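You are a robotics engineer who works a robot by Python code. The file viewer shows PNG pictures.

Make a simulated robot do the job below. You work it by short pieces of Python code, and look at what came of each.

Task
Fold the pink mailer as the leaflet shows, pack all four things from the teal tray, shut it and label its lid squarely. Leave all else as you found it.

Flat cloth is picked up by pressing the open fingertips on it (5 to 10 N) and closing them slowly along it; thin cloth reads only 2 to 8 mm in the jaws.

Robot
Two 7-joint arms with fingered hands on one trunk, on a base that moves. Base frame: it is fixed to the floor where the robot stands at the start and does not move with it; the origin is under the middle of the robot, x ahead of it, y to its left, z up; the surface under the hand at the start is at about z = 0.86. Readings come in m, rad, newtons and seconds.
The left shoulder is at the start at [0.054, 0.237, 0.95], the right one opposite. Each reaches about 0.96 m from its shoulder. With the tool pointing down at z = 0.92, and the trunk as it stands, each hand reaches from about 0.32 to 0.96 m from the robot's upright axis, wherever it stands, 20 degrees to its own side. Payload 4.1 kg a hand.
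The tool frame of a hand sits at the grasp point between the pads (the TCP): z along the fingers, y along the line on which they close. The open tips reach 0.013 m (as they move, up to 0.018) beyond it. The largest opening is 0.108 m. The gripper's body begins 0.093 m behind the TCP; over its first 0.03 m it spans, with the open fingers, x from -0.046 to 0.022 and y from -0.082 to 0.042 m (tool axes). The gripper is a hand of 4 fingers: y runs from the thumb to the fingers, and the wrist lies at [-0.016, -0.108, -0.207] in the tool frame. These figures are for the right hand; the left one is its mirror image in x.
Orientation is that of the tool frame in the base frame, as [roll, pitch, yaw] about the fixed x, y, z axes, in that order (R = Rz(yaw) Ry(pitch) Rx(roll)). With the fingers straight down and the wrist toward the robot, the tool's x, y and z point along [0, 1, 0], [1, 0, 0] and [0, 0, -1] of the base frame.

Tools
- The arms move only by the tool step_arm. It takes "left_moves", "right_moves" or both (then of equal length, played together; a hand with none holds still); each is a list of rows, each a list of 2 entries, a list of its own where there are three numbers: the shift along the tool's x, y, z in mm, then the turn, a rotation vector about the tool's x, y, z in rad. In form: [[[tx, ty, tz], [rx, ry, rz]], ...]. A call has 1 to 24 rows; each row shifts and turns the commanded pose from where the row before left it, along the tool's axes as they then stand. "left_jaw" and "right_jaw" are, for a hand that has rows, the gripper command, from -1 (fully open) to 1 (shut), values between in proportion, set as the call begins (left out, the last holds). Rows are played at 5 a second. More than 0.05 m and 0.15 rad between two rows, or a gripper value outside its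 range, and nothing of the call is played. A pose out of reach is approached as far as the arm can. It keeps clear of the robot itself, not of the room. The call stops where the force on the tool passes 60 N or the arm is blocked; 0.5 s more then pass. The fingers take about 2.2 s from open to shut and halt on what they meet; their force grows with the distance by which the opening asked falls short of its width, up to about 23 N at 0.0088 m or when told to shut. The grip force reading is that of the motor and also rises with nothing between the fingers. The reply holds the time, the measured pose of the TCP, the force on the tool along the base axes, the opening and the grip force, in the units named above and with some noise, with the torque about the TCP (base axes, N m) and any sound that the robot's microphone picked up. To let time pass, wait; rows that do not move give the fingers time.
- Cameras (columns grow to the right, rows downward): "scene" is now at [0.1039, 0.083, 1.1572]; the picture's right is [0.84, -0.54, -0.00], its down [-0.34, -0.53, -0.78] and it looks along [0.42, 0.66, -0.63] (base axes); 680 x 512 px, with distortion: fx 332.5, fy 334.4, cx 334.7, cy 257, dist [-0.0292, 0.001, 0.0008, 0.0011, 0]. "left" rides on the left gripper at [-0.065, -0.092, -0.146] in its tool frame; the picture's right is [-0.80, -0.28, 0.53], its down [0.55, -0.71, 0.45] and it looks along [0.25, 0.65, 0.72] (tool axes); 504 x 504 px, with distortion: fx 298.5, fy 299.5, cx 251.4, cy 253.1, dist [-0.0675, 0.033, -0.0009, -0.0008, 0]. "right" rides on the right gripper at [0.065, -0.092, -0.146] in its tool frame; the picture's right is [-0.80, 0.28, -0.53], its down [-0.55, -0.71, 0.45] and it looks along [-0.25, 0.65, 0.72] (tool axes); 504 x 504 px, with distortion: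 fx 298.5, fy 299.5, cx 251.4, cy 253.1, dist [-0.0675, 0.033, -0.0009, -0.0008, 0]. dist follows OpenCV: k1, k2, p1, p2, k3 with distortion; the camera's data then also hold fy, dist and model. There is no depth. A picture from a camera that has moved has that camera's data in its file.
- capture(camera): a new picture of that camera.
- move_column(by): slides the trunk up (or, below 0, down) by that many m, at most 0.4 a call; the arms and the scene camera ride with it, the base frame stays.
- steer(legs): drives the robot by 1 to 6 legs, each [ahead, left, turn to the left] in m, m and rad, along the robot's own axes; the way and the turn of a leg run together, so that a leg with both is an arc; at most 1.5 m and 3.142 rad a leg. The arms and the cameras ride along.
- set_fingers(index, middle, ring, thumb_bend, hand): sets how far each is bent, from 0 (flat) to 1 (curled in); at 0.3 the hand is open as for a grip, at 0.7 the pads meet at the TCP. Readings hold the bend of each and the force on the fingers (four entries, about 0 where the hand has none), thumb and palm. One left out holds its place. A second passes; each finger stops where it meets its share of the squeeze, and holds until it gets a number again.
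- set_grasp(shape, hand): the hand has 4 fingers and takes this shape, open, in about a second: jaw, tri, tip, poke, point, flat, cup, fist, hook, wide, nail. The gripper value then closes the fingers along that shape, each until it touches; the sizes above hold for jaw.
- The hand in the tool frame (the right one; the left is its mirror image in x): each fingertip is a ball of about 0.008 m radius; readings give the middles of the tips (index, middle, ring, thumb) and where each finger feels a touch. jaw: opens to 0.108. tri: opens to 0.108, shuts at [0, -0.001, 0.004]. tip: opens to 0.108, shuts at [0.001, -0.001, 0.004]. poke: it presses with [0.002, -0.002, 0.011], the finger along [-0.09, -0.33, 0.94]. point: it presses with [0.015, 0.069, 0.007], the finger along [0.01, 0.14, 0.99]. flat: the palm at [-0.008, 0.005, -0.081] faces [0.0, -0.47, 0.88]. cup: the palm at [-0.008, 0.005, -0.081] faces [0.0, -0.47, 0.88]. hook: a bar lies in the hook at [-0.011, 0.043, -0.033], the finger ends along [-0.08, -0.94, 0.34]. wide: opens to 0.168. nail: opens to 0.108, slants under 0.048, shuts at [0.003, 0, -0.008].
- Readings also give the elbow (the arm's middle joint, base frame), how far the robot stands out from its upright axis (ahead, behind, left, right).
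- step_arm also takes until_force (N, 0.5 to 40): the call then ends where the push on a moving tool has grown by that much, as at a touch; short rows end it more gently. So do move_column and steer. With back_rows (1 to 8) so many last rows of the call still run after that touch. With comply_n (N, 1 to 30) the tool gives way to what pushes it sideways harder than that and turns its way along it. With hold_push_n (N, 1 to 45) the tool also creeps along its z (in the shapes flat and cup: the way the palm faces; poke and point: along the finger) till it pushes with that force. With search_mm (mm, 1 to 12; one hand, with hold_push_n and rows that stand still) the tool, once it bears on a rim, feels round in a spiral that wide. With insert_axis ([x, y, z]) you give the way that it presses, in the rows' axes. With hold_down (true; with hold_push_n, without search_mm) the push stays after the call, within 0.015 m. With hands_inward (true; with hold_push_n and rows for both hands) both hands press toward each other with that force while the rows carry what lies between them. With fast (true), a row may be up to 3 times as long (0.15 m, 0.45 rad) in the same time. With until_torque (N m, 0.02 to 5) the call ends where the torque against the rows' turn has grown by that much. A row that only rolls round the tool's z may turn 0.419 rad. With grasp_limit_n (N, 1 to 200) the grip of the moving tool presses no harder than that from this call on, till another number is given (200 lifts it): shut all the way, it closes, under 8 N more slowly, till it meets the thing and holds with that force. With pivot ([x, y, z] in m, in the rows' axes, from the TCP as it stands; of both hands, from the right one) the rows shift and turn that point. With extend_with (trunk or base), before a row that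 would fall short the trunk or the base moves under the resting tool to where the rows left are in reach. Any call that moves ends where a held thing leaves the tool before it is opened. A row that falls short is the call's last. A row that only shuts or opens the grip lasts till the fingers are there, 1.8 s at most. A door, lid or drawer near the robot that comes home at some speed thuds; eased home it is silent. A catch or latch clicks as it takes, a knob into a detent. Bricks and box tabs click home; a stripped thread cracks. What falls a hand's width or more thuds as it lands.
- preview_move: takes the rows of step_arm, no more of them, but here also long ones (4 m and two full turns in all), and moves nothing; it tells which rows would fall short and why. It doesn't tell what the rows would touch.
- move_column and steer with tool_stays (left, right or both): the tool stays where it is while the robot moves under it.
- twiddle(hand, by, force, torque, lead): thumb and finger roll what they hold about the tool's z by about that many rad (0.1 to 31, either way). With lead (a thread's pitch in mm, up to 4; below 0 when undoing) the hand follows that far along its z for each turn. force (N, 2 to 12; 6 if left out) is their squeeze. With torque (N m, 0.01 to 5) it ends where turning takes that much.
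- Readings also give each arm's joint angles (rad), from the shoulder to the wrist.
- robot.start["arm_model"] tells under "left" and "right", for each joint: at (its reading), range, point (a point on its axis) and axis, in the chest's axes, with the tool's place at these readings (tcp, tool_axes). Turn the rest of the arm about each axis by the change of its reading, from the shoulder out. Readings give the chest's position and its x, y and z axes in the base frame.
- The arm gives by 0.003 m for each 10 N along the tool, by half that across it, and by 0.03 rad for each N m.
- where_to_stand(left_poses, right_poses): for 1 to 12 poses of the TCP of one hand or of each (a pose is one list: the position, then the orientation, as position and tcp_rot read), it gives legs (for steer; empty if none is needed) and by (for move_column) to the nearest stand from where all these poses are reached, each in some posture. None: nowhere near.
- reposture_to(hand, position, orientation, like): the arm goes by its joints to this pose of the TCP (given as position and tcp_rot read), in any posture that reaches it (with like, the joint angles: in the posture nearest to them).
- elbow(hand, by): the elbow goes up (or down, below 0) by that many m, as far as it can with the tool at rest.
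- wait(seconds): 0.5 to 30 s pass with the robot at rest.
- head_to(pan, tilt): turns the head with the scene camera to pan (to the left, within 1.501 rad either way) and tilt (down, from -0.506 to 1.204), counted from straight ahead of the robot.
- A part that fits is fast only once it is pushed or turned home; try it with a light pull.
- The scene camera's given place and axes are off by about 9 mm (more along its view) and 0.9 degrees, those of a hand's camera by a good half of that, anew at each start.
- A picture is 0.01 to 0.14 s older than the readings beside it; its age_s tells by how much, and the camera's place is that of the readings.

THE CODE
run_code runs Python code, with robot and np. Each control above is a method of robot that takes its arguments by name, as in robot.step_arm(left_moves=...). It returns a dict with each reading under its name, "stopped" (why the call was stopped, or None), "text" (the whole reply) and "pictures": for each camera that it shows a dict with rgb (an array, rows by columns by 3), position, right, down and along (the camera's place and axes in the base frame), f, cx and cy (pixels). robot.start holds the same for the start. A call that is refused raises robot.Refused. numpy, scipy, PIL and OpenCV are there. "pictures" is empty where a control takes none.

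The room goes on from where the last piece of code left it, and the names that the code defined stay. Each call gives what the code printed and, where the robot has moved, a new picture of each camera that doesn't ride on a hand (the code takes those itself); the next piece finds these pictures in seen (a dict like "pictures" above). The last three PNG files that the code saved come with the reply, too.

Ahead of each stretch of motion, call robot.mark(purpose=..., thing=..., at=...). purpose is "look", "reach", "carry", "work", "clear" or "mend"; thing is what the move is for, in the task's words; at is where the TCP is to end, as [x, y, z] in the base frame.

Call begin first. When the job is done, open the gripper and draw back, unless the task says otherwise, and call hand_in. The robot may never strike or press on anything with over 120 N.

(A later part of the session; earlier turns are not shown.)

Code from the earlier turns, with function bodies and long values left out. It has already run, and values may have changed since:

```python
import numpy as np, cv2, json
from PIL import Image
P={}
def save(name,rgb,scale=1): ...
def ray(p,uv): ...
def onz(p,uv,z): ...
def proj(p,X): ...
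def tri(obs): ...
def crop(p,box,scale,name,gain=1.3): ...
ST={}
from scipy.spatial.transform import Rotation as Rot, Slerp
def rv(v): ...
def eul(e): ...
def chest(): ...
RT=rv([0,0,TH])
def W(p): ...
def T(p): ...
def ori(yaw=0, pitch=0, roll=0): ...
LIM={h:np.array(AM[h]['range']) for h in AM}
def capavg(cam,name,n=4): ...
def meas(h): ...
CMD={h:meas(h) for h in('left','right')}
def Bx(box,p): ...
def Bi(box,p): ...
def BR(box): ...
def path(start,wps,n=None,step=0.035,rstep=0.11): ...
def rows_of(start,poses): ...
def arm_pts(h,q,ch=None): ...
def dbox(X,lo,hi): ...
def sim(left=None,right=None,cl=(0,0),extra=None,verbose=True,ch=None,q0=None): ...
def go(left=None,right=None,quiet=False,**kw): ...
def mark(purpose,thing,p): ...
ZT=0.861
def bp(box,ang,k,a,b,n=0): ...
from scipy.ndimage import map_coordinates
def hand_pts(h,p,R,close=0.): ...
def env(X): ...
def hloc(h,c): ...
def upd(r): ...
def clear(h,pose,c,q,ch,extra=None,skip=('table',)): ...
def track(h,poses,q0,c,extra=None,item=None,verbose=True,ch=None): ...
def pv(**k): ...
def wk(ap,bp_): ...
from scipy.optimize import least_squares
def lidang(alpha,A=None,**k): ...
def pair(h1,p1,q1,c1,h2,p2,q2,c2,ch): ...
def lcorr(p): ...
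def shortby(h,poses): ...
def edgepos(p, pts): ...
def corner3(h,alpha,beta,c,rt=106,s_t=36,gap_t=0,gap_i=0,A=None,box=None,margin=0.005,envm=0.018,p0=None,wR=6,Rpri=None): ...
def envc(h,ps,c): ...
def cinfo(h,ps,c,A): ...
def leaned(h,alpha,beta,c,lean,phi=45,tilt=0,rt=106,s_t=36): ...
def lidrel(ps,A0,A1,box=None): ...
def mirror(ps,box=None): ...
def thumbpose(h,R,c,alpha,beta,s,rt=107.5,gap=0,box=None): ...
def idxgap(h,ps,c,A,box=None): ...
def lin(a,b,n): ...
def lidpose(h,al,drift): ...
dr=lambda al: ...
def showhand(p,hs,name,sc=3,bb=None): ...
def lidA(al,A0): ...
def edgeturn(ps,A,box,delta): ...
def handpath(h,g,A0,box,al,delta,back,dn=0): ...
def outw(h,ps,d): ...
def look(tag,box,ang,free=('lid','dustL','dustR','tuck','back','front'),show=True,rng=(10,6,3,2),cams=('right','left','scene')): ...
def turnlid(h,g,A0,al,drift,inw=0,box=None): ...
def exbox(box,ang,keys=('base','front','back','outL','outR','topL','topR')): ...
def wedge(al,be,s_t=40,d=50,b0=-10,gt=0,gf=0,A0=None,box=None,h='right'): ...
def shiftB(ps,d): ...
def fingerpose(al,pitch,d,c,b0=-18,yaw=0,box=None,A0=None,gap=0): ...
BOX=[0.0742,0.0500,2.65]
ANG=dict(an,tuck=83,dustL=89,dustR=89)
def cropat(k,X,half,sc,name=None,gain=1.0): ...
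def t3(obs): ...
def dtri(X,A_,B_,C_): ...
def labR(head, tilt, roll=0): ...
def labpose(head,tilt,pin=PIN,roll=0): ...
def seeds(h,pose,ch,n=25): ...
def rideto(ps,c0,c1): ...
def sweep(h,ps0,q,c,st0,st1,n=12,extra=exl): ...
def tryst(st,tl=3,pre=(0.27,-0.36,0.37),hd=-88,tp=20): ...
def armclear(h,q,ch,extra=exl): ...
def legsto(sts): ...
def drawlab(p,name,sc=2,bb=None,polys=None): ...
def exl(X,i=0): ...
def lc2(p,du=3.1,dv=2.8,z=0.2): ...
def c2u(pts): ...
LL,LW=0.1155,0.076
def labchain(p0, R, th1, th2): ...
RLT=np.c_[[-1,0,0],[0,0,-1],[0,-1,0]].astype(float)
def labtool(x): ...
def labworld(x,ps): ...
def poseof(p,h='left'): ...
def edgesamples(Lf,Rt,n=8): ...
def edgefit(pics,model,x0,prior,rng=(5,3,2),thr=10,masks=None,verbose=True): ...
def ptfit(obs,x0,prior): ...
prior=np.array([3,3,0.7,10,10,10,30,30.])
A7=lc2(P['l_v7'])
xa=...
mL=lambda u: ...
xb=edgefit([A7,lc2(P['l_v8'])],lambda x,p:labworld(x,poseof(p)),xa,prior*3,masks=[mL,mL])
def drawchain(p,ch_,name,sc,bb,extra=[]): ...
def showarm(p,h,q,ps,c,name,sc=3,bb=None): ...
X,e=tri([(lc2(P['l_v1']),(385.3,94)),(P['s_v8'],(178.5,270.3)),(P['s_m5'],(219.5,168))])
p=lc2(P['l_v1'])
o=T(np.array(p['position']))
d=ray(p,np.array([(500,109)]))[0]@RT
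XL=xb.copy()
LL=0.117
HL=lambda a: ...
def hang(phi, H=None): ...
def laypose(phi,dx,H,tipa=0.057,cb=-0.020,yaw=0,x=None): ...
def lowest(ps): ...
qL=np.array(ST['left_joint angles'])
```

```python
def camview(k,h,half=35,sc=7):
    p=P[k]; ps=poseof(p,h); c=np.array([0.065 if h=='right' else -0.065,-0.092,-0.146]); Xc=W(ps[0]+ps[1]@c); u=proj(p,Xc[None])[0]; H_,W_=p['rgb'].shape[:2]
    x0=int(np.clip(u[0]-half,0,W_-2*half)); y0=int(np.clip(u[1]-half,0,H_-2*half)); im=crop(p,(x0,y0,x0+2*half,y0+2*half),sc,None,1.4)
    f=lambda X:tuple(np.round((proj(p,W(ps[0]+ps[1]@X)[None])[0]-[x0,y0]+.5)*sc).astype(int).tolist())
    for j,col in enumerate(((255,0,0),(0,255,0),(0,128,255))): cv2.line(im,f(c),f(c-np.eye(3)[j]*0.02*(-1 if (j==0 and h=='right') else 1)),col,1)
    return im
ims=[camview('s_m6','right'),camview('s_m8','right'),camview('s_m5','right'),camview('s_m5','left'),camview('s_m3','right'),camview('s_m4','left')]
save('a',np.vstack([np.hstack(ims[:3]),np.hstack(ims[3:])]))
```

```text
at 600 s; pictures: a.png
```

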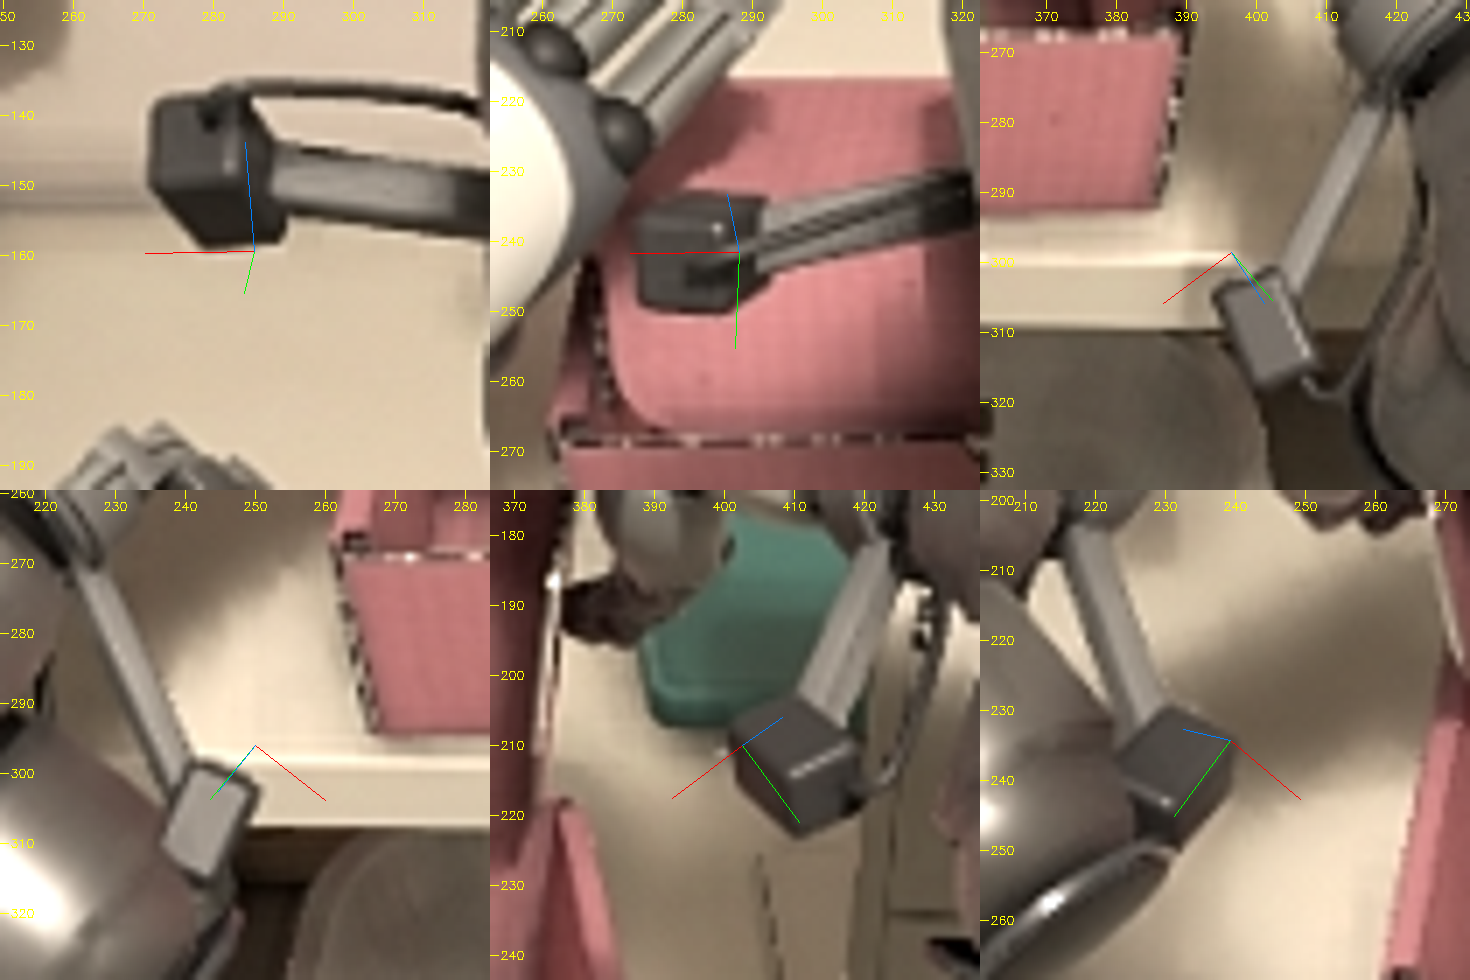

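```python
vv=np.array([0.25,0.65,0.72]); CAMS=np.array([np.array([-0.065,-0.092,-0.146])-vv*d for d in(0.009,0.022,0.035)]); CAMR=np.array([.013,.013,.004])
def camclear(ps): X=ps[0]+CAMS@ps[1].T; return round(float((dbox(X,(0.143,0.243,0.188),(0.62,0.28,1.0))-CAMR).min())*1000)
TIPA,CB=0.056,-0.022
for phi,dx,H in((15,.0924,.057),(19,.0893,.0525),(25,.092,.0495),(33,.0927,.047),(35,.083,.047)):
    ps=laypose(phi,dx,H,TIPA,CB); print(phi,camclear(ps),lowest(ps))
H0=laypose(15,.0924,.059,TIPA,CB)
PK=np.array([0.002,-0.002,0.011])
def pokepose(a,b,z,hd=50,pt=8): R=BR(BOX)@ori(hd,pt); return Bx(BOX,[a,b,HL(a)+z])-R@PK,R
RH=pokepose(0.047,-0.026,0.06)
pl=path(CMD['left'],[(H0[0]+[-0.02,-0.005,0.07],BR(BOX)@labR(-85,2,-8)),H0],n=20)
pr=path(CMD['right'],[(np.array([-0.075,-0.26,0.10]),ori(15,-5)),(np.array([-0.01,-0.09,0.15]),ori(35,0)),(RH[0]+[-0.03,-0.025,0.02],RH[1]),RH],n=20)
print(min(camclear(p) for p in pl))
q=sim(pl,pr,cl=(0.99,0.8),extra=exl)
lab=[np.vstack(labworld(XL,p)) for p in pl]
print('label to right hand',min(np.linalg.norm(l[:,None]-np.array([a[0] for a in hand_pts('right',p[0],p[1],0.8)])[None],axis=2).min() for l,p in zip(lab,pr)))
for h,pp in(('left',pl),('right',pr)):
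    rw=rows_of(CMD[h],pp); print(max(np.linalg.norm(a[0]) for a in rw),max(np.linalg.norm(a[1]) for a in rw))
pv(left=pl,right=pr)
```

```text
15 16 (np.float64(12.0), np.str_('index'))
19 9 (np.float64(8.0), np.str_('index'))
25 4 (np.float64(6.4), np.str_('index'))
33 14 (np.float64(6.2), np.str_('index'))
35 16 (np.float64(6.5), np.str_('index'))
16
  n 20 joint margin {'left': (np.float64(0.46), 0), 'right': (np.float64(0.11), 5)} {'left': [0.71, 1.04, -1.23, 1.41, -0.66, 0.94, -1.53], 'right': [1.27, 0.46, -1.53, 1.6, 0.72, -0.64, 0.86]}
   l:shirt 17@19 cam | l:mailer 7@19 middle
label to right hand 0.004142556742424924
15.229329105380842 0.041902618056632215
34.89777990073294 0.07515770419591063
every row is in reach
at 600 s; pictures: scene
```

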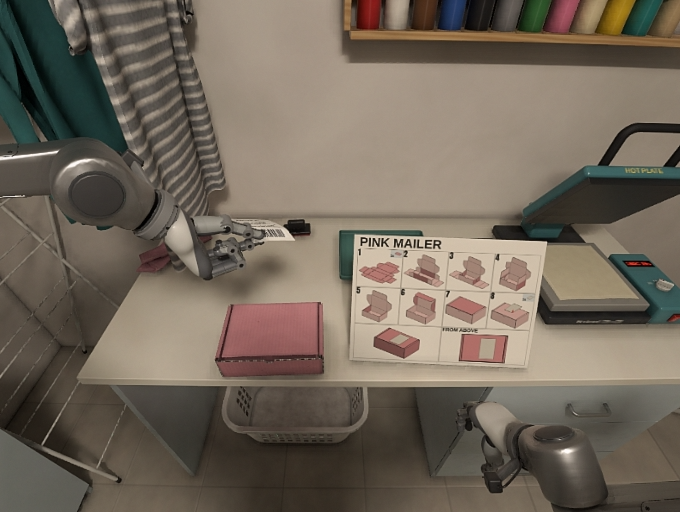

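```python
RH=pokepose(0.047,-0.04,0.075)
pl=path(CMD['left'],[(H0[0]+[-0.02,-0.005,0.07],BR(BOX)@labR(-85,2,-8)),H0],n=15); pl=pl+[pl[-1]]*5
pr=path(CMD['right'],[(np.array([-0.075,-0.26,0.10]),ori(15,-5)),(np.array([0.0,-0.11,0.165]),ori(35,0)),(RH[0]+[-0.025,-0.04,0.012],RH[1]),RH],n=20)
q=sim(pl,pr,cl=(0.99,0.8),extra=exl)
def labpts(x,ps):
    Lf,Rt=labworld(x,ps); return np.array([(Lf[i]*(1-s)+Lf[i+1]*s)*(1-t)+(Rt[i]*(1-s)+Rt[i+1]*s)*t for i in range(3) for s in np.linspace(0,1,5) for t in np.linspace(0,1,8)])
dl=min((np.linalg.norm(labpts(XL,l)[:,None]-(p[0]+hloc('right',0.8)[0]@p[1].T)[None],axis=2)-hloc('right',0.8)[1]).min() for l,p in zip(pl,pr)); print('label to right hand',dl)
if dl>0.015:
    r=robot.set_grasp(shape='poke',hand='right'); upd(r); print((np.array(ST['right_fingertips'])*1000).round(1).tolist())
    mark('carry','label',H0[0])
    r=go(pl,pr); print(ST['left_touch'])
    for c in('right','left','scene'): capavg(c,c[0]+'_w0')
    XH=XL.copy(); XH[6:]=[13.8,4.2]; lidp=[bp(BOX,ANG,'lid',a,b,-1) for a,b in((148.5,107.5),(293,107.5),(293,-107.5),(148.5,-107.5))]
    tgt=[Bx(BOX,[a,b,HL(a)]) for a,b in((TIPA,CB+LW/2),(TIPA,CB-LW/2),(TIPA-LL,CB-LW/2),(TIPA-LL,CB+LW/2))]
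    ch_=labworld(XH,meas('left'))
    drawchain(lc2(P['l_w0']),ch_,'l',2,None,[lidp]); drawchain(P['r_w0'],ch_,'r',2,None,[lidp]); drawchain(P['s_w0'],ch_,'s',5,(150,220,370,390),[lidp])
```

```text
n 20 joint margin {'left': (np.float64(0.46), 0), 'right': (np.float64(0.11), 5)} {'left': [0.72, 1.04, -1.23, 1.41, -0.65, 0.94, -1.53], 'right': [1.28, 0.51, -1.52, 1.64, 0.75, -0.65, 0.84]}
   l:shirt 17@14 cam | l:mailer 7@14 middle
label to right hand 0.039646247870493145
[[2.4, 4.1, 4.3], [-10.2, -4.0, -45.4], [-26.7, -8.2, -54.1], [6.4, -1.3, -40.5]]
t 606.4 stopped None ["left joints allow a turn about the tool's z of: [1.571, -1.571]", "right joints allow a turn about the tool's z of: [2.793, -0.349]"]
   left [ 34.   56.7 131.1] err [-1.5  0.5 -1.3] [-0.2 -0.1 -0.1] F [0.1 0.4 0.3] M [ 0.03  0.01 -0.02] gap 0.0 ff [8.7, 0.0, 0.0, 0.0, 8.8, 0.0] q [0.72, 1.05, -1.25, 1.43, -0.65, 0.92, -1.54]
   right [124.4  11.1 160.4] err [-0.5 -0.3 -0.2] [-0.3  0.   0.1] F [ 0.3  0.2 -0.1] M [-0.02 -0.01  0.  ] gap 0.0 ff [0.0, 0.0, 0.0, 0.0, 0.0, 0.0] q [1.31, 0.52, -1.56, 1.66, 0.73, -0.63, 0.9]
[[-0.0015, -0.001, 0.0035], None, None, [-0.0005, -0.0019, 0.0028]]
at 606 s; pictures: scene, l.png, r.png, s.png
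```

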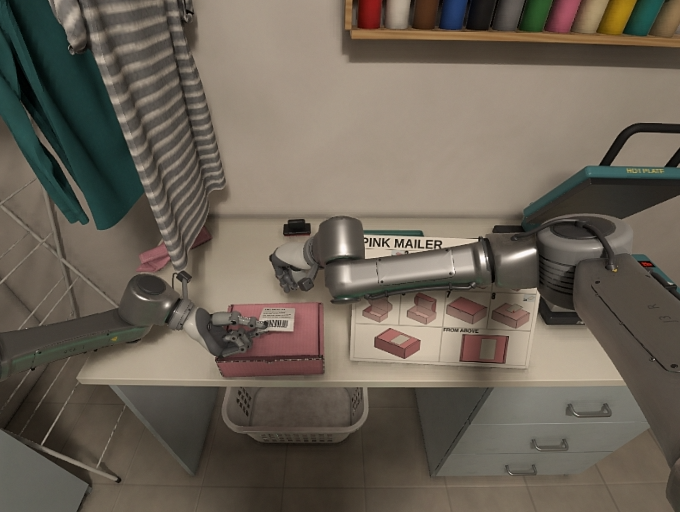

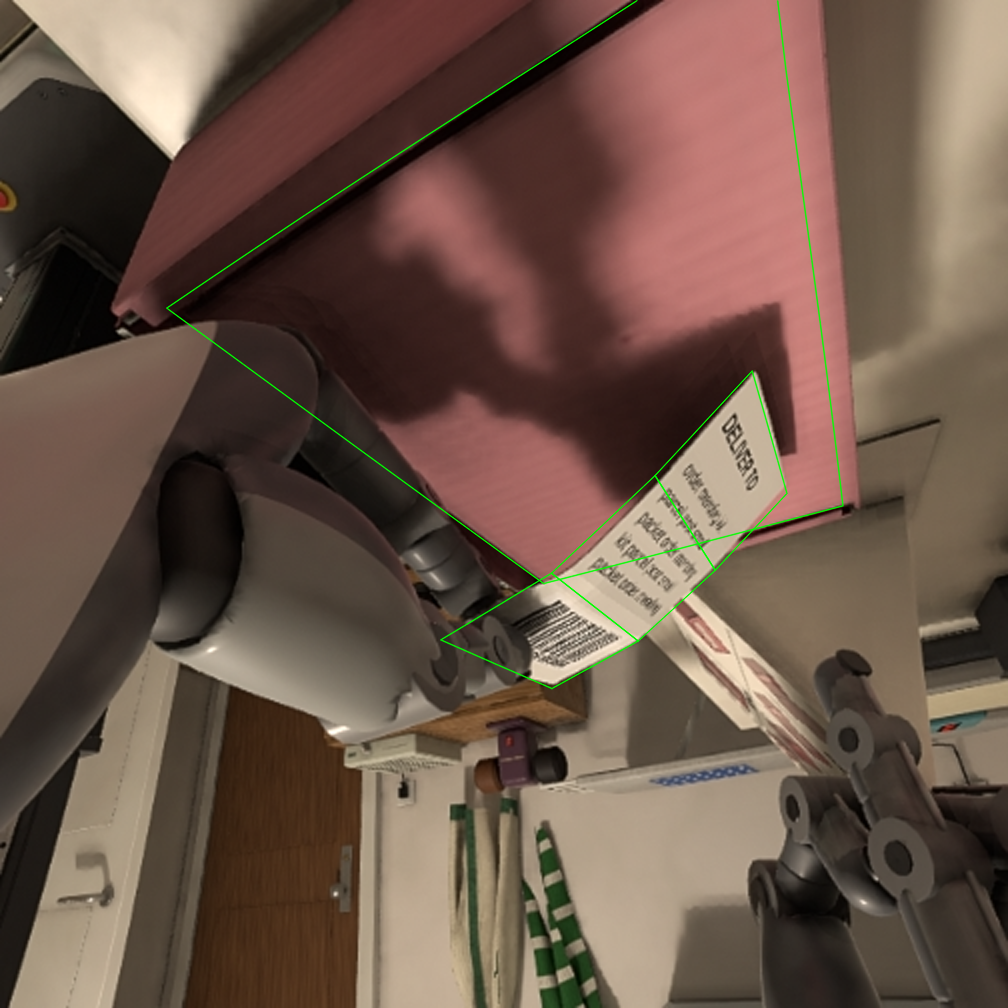

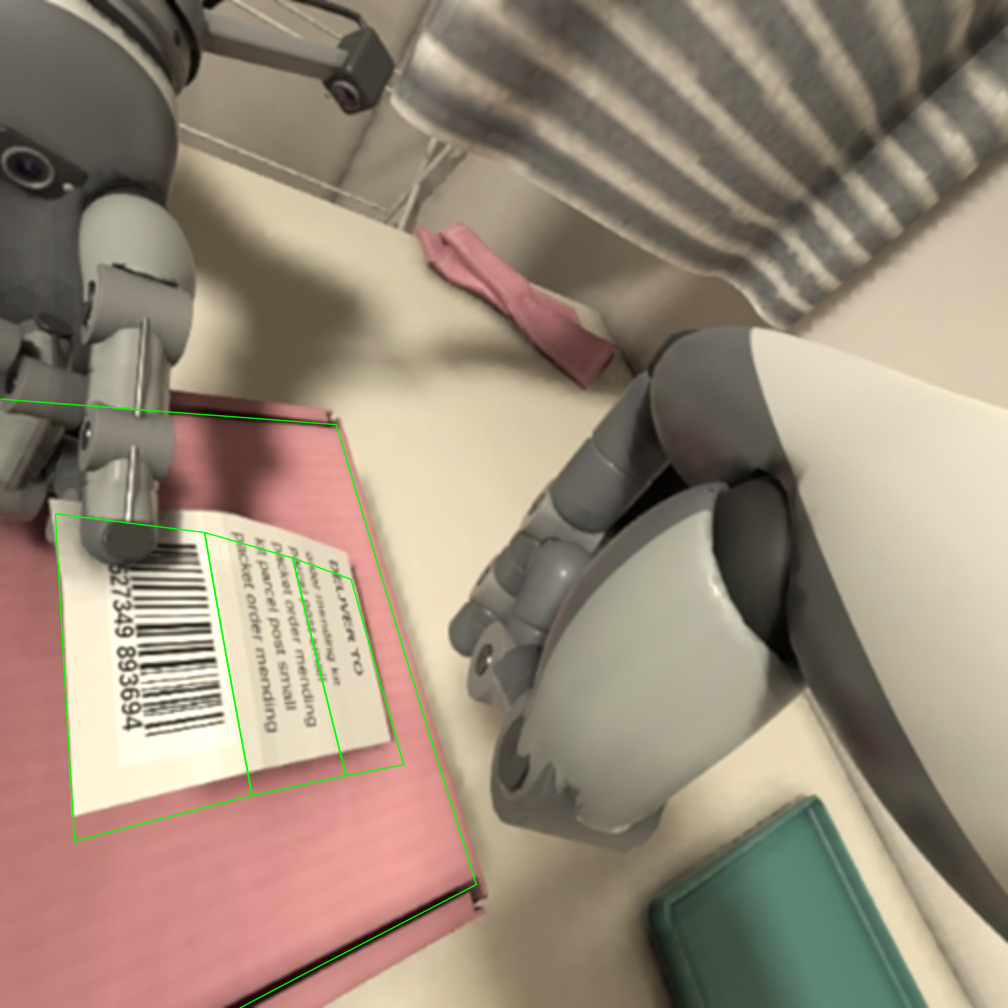

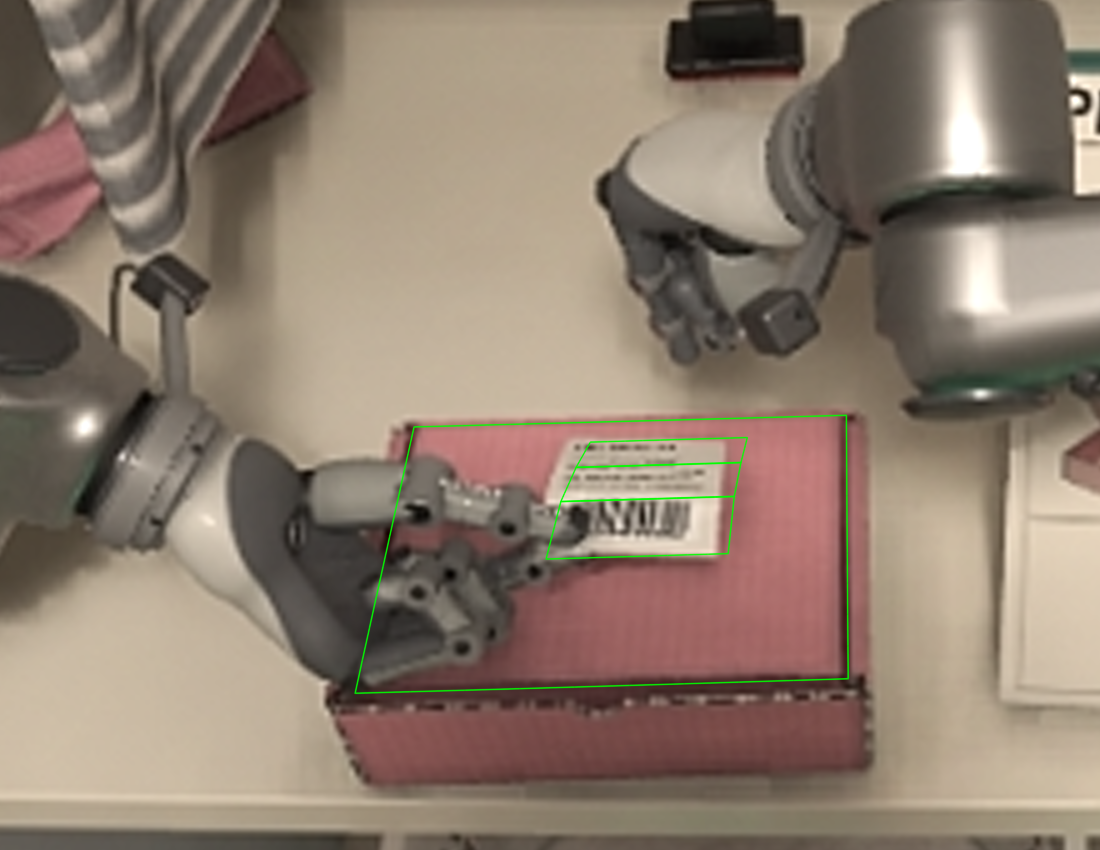

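```python
def labfree(y):
    R=BR(BOX)@rv([0,0,np.radians(y[3])])@rv([np.radians(y[4]),0,0])@rv([0,np.radians(y[5]),0])
    return labchain(Bx(BOX,np.array(y[:3])/1000),R,np.radians(y[6]),np.radians(y[7]))
crop(P['r_w0'],(10,230,260,470),4,'a',1.1); crop(P['s_w0'],(245,295,330,365),12,'b',1.2); crop(P['l_w0'],(240,170,440,360),5,'c',1.3)
```

```text
at 606 s; pictures: a.png, b.png, c.png
```

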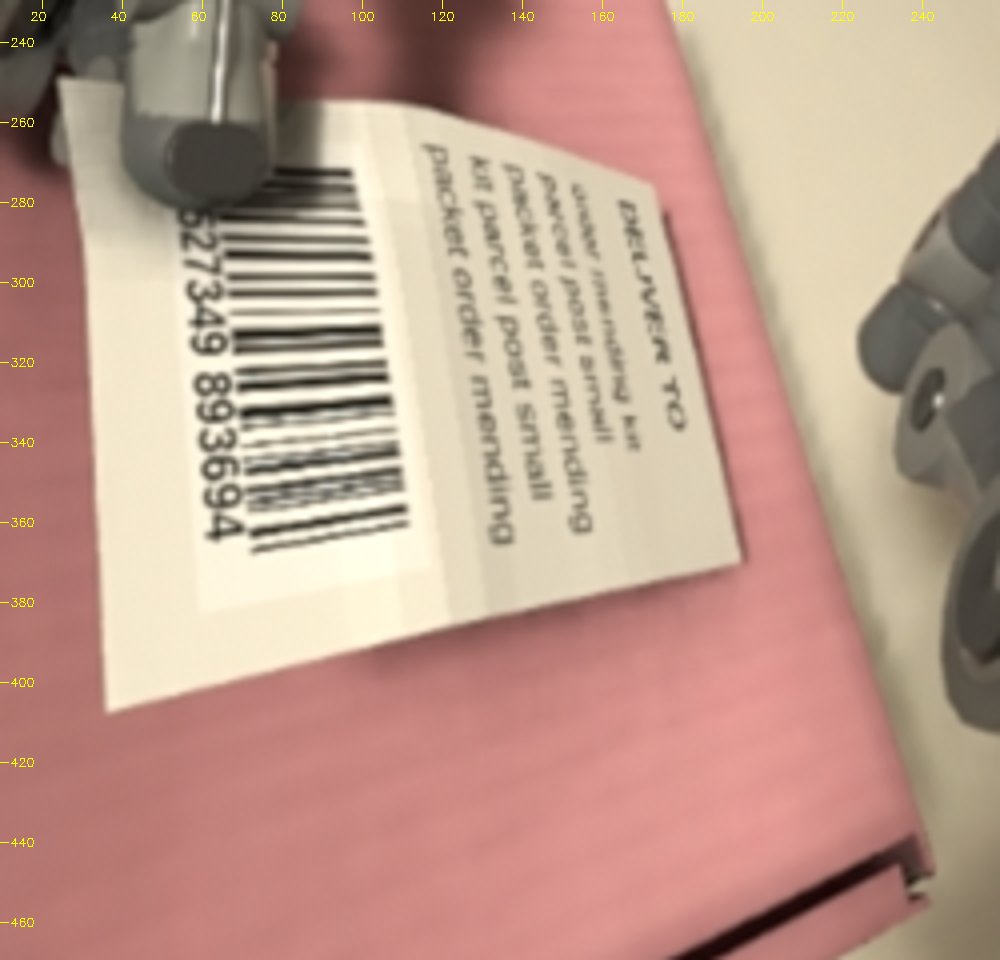

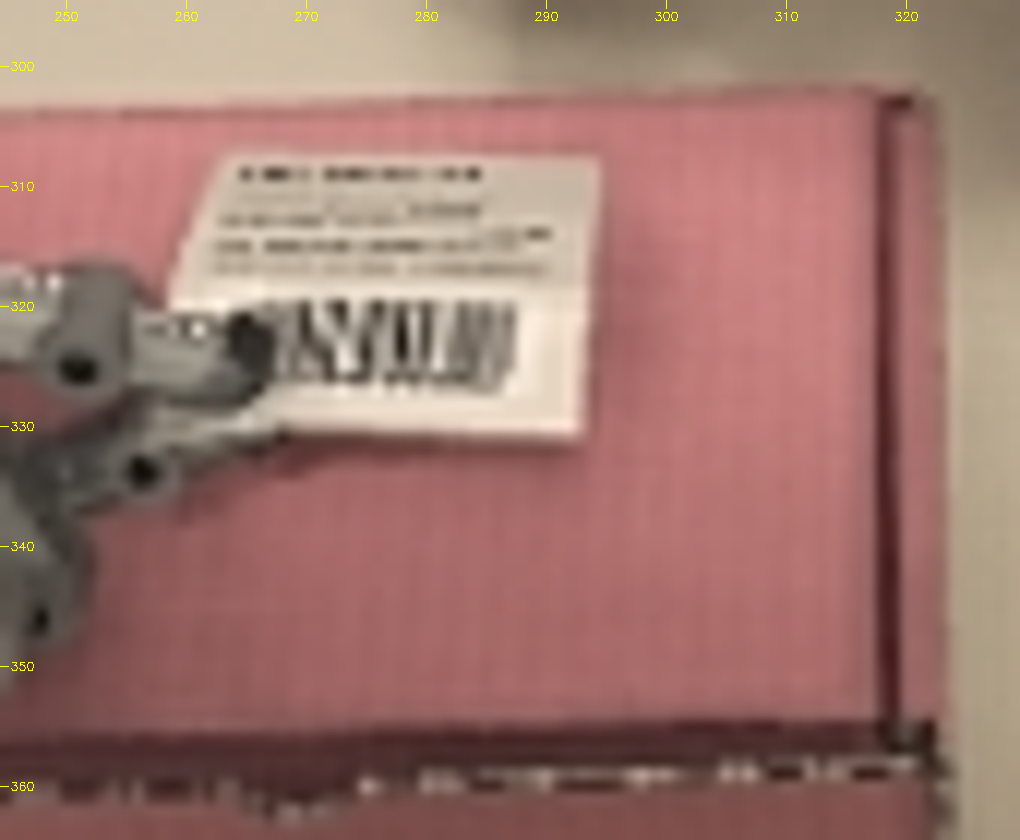

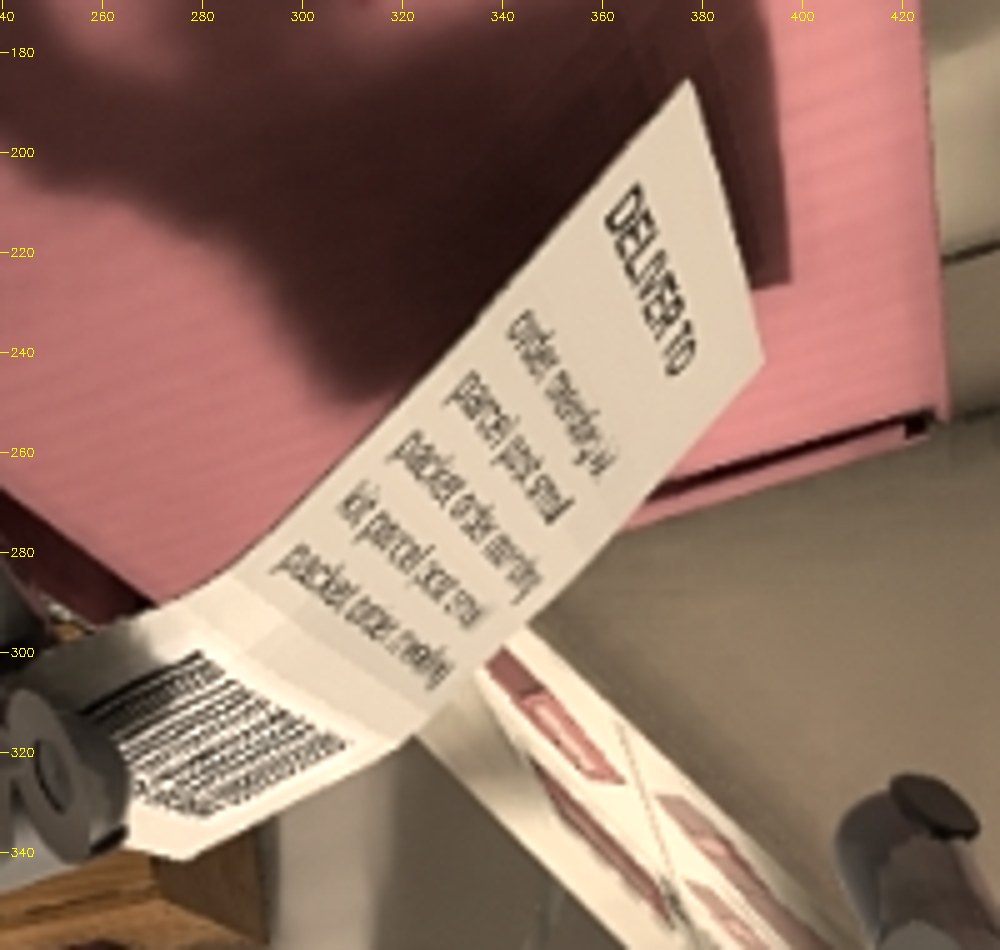

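```python
def lineangle(p,pts,z):
    X=Bi(BOX,T(onz(p,np.array(pts,float),ZT+z))); return np.round(X*1000,1)
def edgeline(p,A_,B_,r_=5,n=30,sign=0,ch=None):
    # sub-pixel points of the strongest edge near the 3D line A-B (box frame), put back on the line's height
    g=cv2.GaussianBlur(p['rgb'].astype(np.float32),(0,0),0.7); X=Bx(BOX,np.zeros(3))+np.array([Bx(BOX,np.array(A_)+(np.array(B_)-np.array(A_))*t)-Bx(BOX,np.zeros(3)) for t in np.linspace(0,1,n)])
    u=proj(p,W(X)); t=np.gradient(u,axis=0); nn=np.c_[t[:,1],-t[:,0]]; nn/=np.linalg.norm(nn,axis=1)[:,None]
    cen=proj(p,W(Bx(BOX,[0,0,0.074]))[None])[0]; nn*=np.sign(((u-cen)*nn).sum(1))[:,None]
    s=np.arange(-r_-1,r_+1.01,0.1); Q=u[:,None]+nn[:,None]*s[None,:,None]
    im=g[...,0]-g[...,1] if ch=='pink' else g[...,0]
    v=map_coordinates(im,[Q[...,1],Q[...,0]],order=3); gr=v[:,:-12]-v[:,12:]; k=gr.argmax(1); q=u+nn*s[k+6][:,None]
    out=np.array([Bi(BOX,T(onz(p,qq[None],ZT+x[2])[0])) for qq,x in zip(q,X)])*1000
    ax=0 if abs(B_[0]-A_[0])>abs(B_[1]-A_[1]) else 1; m=np.ones(n,bool)
    for it in range(3):
        c=np.polyfit(out[m,ax],out[m,1-ax],1); e=out[:,1-ax]-np.polyval(c,out[:,ax]); m=np.abs(e)<max(0.3,2.5*np.median(np.abs(e)))
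    return 'pos %.1f yaw %.2f (rms %.2f n %d)'%(np.polyval(c,out[m,ax].mean()),np.degrees(np.arctan(c[0]))*(1 if ax==0 else -1),e[m].std(),m.sum())
pr_,ps_,pl_=P['r_w0'],P['s_w0'],lc2(P['l_w0'])
print('right cam: back',edgeline(pr_,(0.077,0.09,0.075),(0.077,-0.095,0.075),6,ch='pink'),'| right',edgeline(pr_,(0.0,-0.107,0.0725),(0.065,-0.107,0.0752),8),'| left',edgeline(pr_,(0.015,0.107,0.073),(0.065,0.107,0.0752),4))
print('scene: back',edgeline(ps_,(0.077,0.09,0.075),(0.077,-0.095,0.075),3,ch='pink'),'| right',edgeline(ps_,(-0.06,-0.107,0.070),(0.065,-0.107,0.0752),2),'| front',edgeline(ps_,(-0.067,0.06,0.0695),(-0.067,-0.1,0.0695),2))
print('left cam: back',edgeline(pl_,(0.083,0.07,0.075),(0.083,-0.095,0.075),10,ch='pink'),'| left',edgeline(pl_,(-0.03,0.104,0.071),(0.05,0.104,0.0745),8))
U={'L3':((172.8,275.6),(263.3,307.3),(377.3,185.2)),'R3':((194.7,370),(294.6,307.5),(392.4,241.4)),'R0':((36,407.7),(292.9,331.2),(275.8,341.8))}
for k,(a,b,c) in U.items():
    for nm_,obs in(('r+s',[(pr_,a),(ps_,b)]),('r+l',[(pr_,a),(pl_,c)]),('s+l',[(ps_,b),(pl_,c)])):
        X,e=tri(obs); print(k,nm_,np.round(Bi(BOX,T(X))*1000,1),[x.tolist() for x in e])
```

```text
right cam: back pos 79.9 yaw 0.06 (rms 0.08 n 30) | right pos -105.5 yaw 0.07 (rms 0.04 n 30) | left pos 105.7 yaw -0.43 (rms 0.09 n 30)
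scene: back pos 79.0 yaw 0.11 (rms 0.20 n 27) | right pos -103.7 yaw 0.18 (rms 0.12 n 30) | front pos -65.8 yaw -0.20 (rms 0.40 n 29)
left cam: back pos 82.8 yaw 0.03 (rms 0.07 n 30) | left pos 104.8 yaw 0.48 (rms 0.04 n 28)
L3 r+s [52.3 25.7 91.7] [[-0.2, 0.3], [-0.1, -0.1]]
L3 r+l [53.6 25.4 92.7] [[1.7, -0.0], [-2.8, -0.2]]
L3 s+l [53.7 25.1 91.9] [[0.2, -0.6], [-3.0, -1.0]]
R3 r+s [ 49.4 -50.3  90.8] [[-0.1, -0.8], [0.2, 0.0]]
R3 r+l [ 53.7 -50.5  86.1] [[2.1, -0.3], [-2.3, -0.4]]
R3 s+l [ 54.2 -49.4  86.8] [[0.1, -0.4], [-1.4, -0.5]]
R0 r+s [-49.8 -54.3 132.5] [[-0.0, 0.3], [-0.1, -0.0]]
R0 r+l [-49.  -55.1 135.6] [[3.3, 0.4], [-1.5, 0.1]]
R0 s+l [-49.5 -55.4 134.7] [[0.4, -0.8], [-2.1, -0.9]]
at 606 s; pictures: none, as the robot has not moved
```

```python
def jointfit(pics,y0,masks,rng=(4,2,1.5)):
    def model(x,p):
        j=[id(q) for q in pics].index(id(p)); off=np.zeros(3) if j==0 else x[8+3*(j-1):11+3*(j-1)]/1000
        Lf,Rt=labfree(x[:8]); return Lf+off,Rt+off
    x0=np.r_[y0,np.zeros(3*(len(pics)-1))]; pri=np.r_[20,20,20,20,20,20,30,30,np.full(3*(len(pics)-1),1.5)]
    x=edgefit(pics,model,x0,pri,rng=rng,masks=masks); return x,model
def ptfit2(obs,y0):
    def res(x):
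        o=[]
        for j,(p,d) in enumerate(obs):
            Lf,Rt=labfree(x[:8]); off=np.zeros(3) if j==0 else x[8+3*(j-1):11+3*(j-1)]/1000
            for k,uv in d.items(): o+=list(proj(p,W((Lf if k[0]=='L' else Rt)[int(k[1])][None]+off))[0]-uv)
        return np.r_[o,x[8:]/3,(x[7]-x[6]/3.3)/1.0]
    so=least_squares(res,np.r_[y0,np.zeros(3*len(obs)-3)]); print(np.round(so.x,2).tolist(),np.round(so.fun,1).tolist()); return so.x
obs=[(pr_,{'L0':(24,248.5),'R0':(36,407.7),'L3':(172.8,275.6),'R3':(194.7,370)}),(ps_,{k:v[1] for k,v in U.items()}),(pl_,{k:v[2] for k,v in U.items()})]
for LL in(0.114,0.116):
    y=ptfit2(obs,[-50,-17,137,0,4,15,14,4])
```

```text
[-50.3, -16.36, 133.75, 0.8, 4.18, 24.56, -0.0, -0.0, 0.68, 0.01, 0.48, 1.72, -0.99, 4.01] [1.1, -1.3, -0.4, 1.0, -1.1, 0.9, 0.4, -0.9, -0.2, 0.1, 0.2, 0.2, -0.0, 0.0, -0.6, -0.0, 1.1, 0.6, -0.4, -0.9, 0.2, 0.0, 0.2, 0.6, -0.3, 1.3, -0.0]
[-50.32, -16.31, 133.6, 0.82, 4.23, 13.22, 14.95, 4.53, 0.73, -0.02, 0.52, 1.29, -2.03, 4.1] [1.0, -1.2, -0.4, 1.0, -0.9, 1.1, 0.5, -1.0, -0.2, 0.0, 0.2, 0.2, 0.0, 0.0, -0.6, 0.0, 1.1, 0.3, -0.4, -0.7, 0.2, -0.0, 0.2, 0.4, -0.7, 1.4, 0.0]
at 606 s; pictures: none, as the robot has not moved
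```

```python
LL=0.116
def toolx(y,ps):
    R=BR(BOX)@rv([0,0,np.radians(y[3])])@rv([np.radians(y[4]),0,0])@rv([0,np.radians(y[5]),0]); p0=ps[1].T@(Bx(BOX,np.array(y[:3])/1000)-ps[0]); Rl=ps[1].T@R
    d=(p0-np.array([-0.0015,-0.0018,0.0035]))@Rl*1000
    return np.r_[-d[0],d[1]+LW*500,d[2],np.degrees(Rot.from_matrix(RLT.T@Rl).as_rotvec()),y[6],y[7]]
XL=toolx(y,meas('left')); print(np.round(XL,2),np.round(xb,2))
TIPA,CB=0.0585,-0.0215
qL=np.array(ST['left_joint angles'])
def flatdx(phi,H):
    l0=LL/3-XL[0]/1000; a2=np.arcsin((H-l0*np.sin(np.radians(phi)))/(LL/3)); return l0*np.cos(np.radians(phi))+LL/3*(1+np.cos(a2)),np.degrees(a2)
def chk(ps):
    Q=track('left',path(CMD['left'],[ps]),qL,0.99,verbose=False); pts=[a for a in hand_pts('left',ps[0],ps[1],0.99)+arm_pts('left',Q[-1],chest()) if a[2]!='cam']
    X=np.array([a[0] for a in pts]); d=env(X)['shirt']-np.array([a[1] for a in pts]); m=np.minimum(Q[-1]-LIM['left'][:,0],LIM['left'][:,1]-Q[-1]).min()
    return 'low %s cam %d arm %d %s m %.2f'%(lowest(ps),camclear(ps),d.min()*1000,pts[d.argmin()][2],m)
for phi,H in((20,None),(25,0.052),(32,0.051),(40,0.050),(45,0.049)):
    a2,a3,N,dx,Hh_=hang(phi,H); ps=laypose(phi,dx,Hh_,TIPA,CB); print(phi,H,np.round([a2,a3,N,dx*1000,Hh_*1000],1),chk(ps))
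for phi,H in((35,0.051),(40,0.050),(45,0.049)):
    dx,a2=flatdx(phi,H); print('flat',phi,round(a2),round(dx*1000,1),chk(laypose(phi,dx,H,TIPA,CB)))
```

```text
[13.01 16.84 -0.45  7.32 -2.05  0.64 14.95  4.53] [12.62 11.46 -0.07  3.25 -0.34 -1.24 14.55  4.88]
20 None [33.1 37.1  0.  87.3 53.2] low (np.float64(2.7), np.str_('index')) cam 2 arm 46 wrist m 0.96
25 0.052 [32.1 32.3  0.5 88.7 52. ] low (np.float64(2.7), np.str_('index')) cam 11 arm 41 wrist m 0.91
32 0.051 [31.3 26.6  1.  89.4 51. ] low (np.float64(3.9), np.str_('index')) cam 23 arm 32 wrist m 0.84
40 0.05 [31.  20.6  1.6 89.  50. ] low (np.float64(6.2), np.str_('index')) cam 38 arm 22 wrist m 0.75
45 0.049 [30.7 16.7  2.  88.4 49. ] low (np.float64(7.3), np.str_('palm')) cam 48 arm 16 wrist m 0.70
flat 35 70 73.0 low (np.float64(4.4), np.str_('index')) cam 28 arm 12 wrist m 0.77
flat 40 60 77.6 low (np.float64(5.7), np.str_('index')) cam 38 arm 11 wrist m 0.73
flat 45 53 80.1 low (np.float64(7.0), np.str_('palm')) cam 48 arm 7 wrist m 0.68
at 606 s; pictures: none, as the robot has not moved
```

```python
X,e=tri([(lc2(P['l_v1']),(385.3,94)),(P['s_w0'],(179,270.3)),(P['r_w0'],(199,52))]); print('hem',np.round(T(X)*1000),e)
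ps=meas('left'); Xc=ps[0]+CAMS@ps[1].T; print('cam now',np.round(Xc*1000),'in right pic',np.round(proj(P['r_w0'],W(Xc))),'scene',np.round(proj(P['s_w0'],W(Xc))))
def camclear2(ps):
    X=ps[0]+CAMS@ps[1].T; d=np.c_[np.maximum(0.158-X[:,0],0),X[:,1]-0.258]; r=np.maximum(np.linalg.norm(d,axis=1)-0.015,0)
    return round(float((np.hypot(r,np.maximum(0.189-X[:,2],0))-CAMR).min())*1000)
for phi,H in((17,None),(20,None),(23,0.053),(27,0.052),(32,0.0515),(42,0.051)):
    a2,a3,N,dx,Hh_=hang(phi,H); ps=laypose(phi,dx,Hh_,TIPA,CB); print(phi,round(Hh_*1000,1),camclear(ps),camclear2(ps),np.round((ps[0]+CAMS@ps[1].T)[1]*1000))
crop(P['r_w0'],(120,0,260,90),7,'a',1.2)
```

```text
hem [144. 258. 193.] [array([-0. , -0.1]), array([0., 0.]), array([ 0.1, -0.1])]
cam now [[112. 220. 200.]
 [116. 230. 206.]
 [121. 240. 213.]] in right pic [[179.  51.]
 [185.  39.]
 [191.  27.]] scene [[190. 279.]
 [186. 275.]
 [181. 271.]]
17 49.1 6 12 [129. 229. 179.]
20 53.2 2 8 [134. 229. 178.]
23 53.0 6 10 [136. 229. 173.]
27 52.0 14 17 [138. 229. 165.]
32 51.5 22 25 [141. 229. 155.]
42 51.0 41 42 [145. 229. 136.]
at 606 s; pictures: a.png
```

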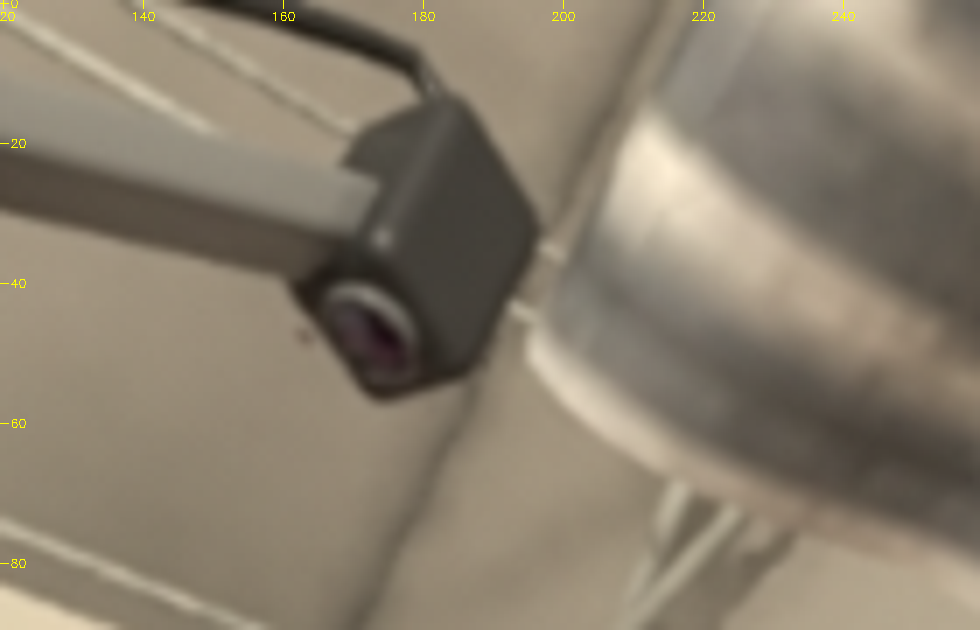

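```python
TIPA,CB=0.0575,-0.0225; XP=XL.copy(); XP[3]-=1.2
def lp(phi,H,dz=0,da=0): a2,a3,N,dx,Hh_=hang(phi,H); return laypose(phi,dx,Hh_+dz,TIPA+da,CB,yaw=-0.3,x=XP)
wp=[lp(17,None,0.007,-0.005),lp(21,None,0.0015,-0.001),lp(25,0.0535),lp(30,0.0525),lp(36,0.052),lp(42,0.0515)]
for w in wp: print(chk(w),camclear2(w))
PLy=lin(CMD['left'],wp[0],3)+sum([lin(a,b,2) for a,b in zip(wp[:-1],wp[1:])],[])
r=go(PLy,None); print(ST['left_touch'])
for c in('right','left','scene'): capavg(c,c[0]+'_w1')
tgt=[Bx(BOX,[a,b,HL(a)]) for a,b in((TIPA,CB+LW/2),(TIPA,CB-LW/2),(TIPA-LL,CB-LW/2),(TIPA-LL,CB+LW/2))]
drawlab(P['r_w1'],'r',2,None,[tgt]); save('l',P['l_w1']['rgb'],2); drawlab(P['s_w1'],'s',5,(150,220,370,390),[tgt])
```

```text
low (np.float64(6.8), np.str_('index')) cam 10 arm 56 wrist m 1.00 16
low (np.float64(7.3), np.str_('index')) cam 2 arm 43 wrist m 0.94 8
low (np.float64(5.7), np.str_('index')) cam 7 arm 37 wrist m 0.90 10
low (np.float64(6.2), np.str_('index')) cam 17 arm 31 wrist m 0.85 19
low (np.float64(7.8), np.str_('index')) cam 27 arm 23 wrist m 0.79 29
low (np.float64(9.8), np.str_('index')) cam 38 arm 15 wrist m 0.72 40
t 609.5 stopped None ["left joints allow a turn about the tool's z of: [2.094, -1.047]"]
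   left [ 40.9  51.2 124.4] err [-0.6  0.2 -1.8] [ 0.1 -0.2  0.2] F [-0.3 -0.2  0.3] M [-0.02 -0.    0.02] gap 0.0 ff [8.6, 0.0, 0.1, 0.0, 8.8, 0.0] q [0.81, 0.92, -1.36, 1.18, -0.45, 1.27, -1.28]
[[-0.0017, -0.0013, 0.0035], None, None, [-0.0016, -0.0018, 0.0034]]
at 609 s; pictures: scene, r.png, l.png, s.png
```

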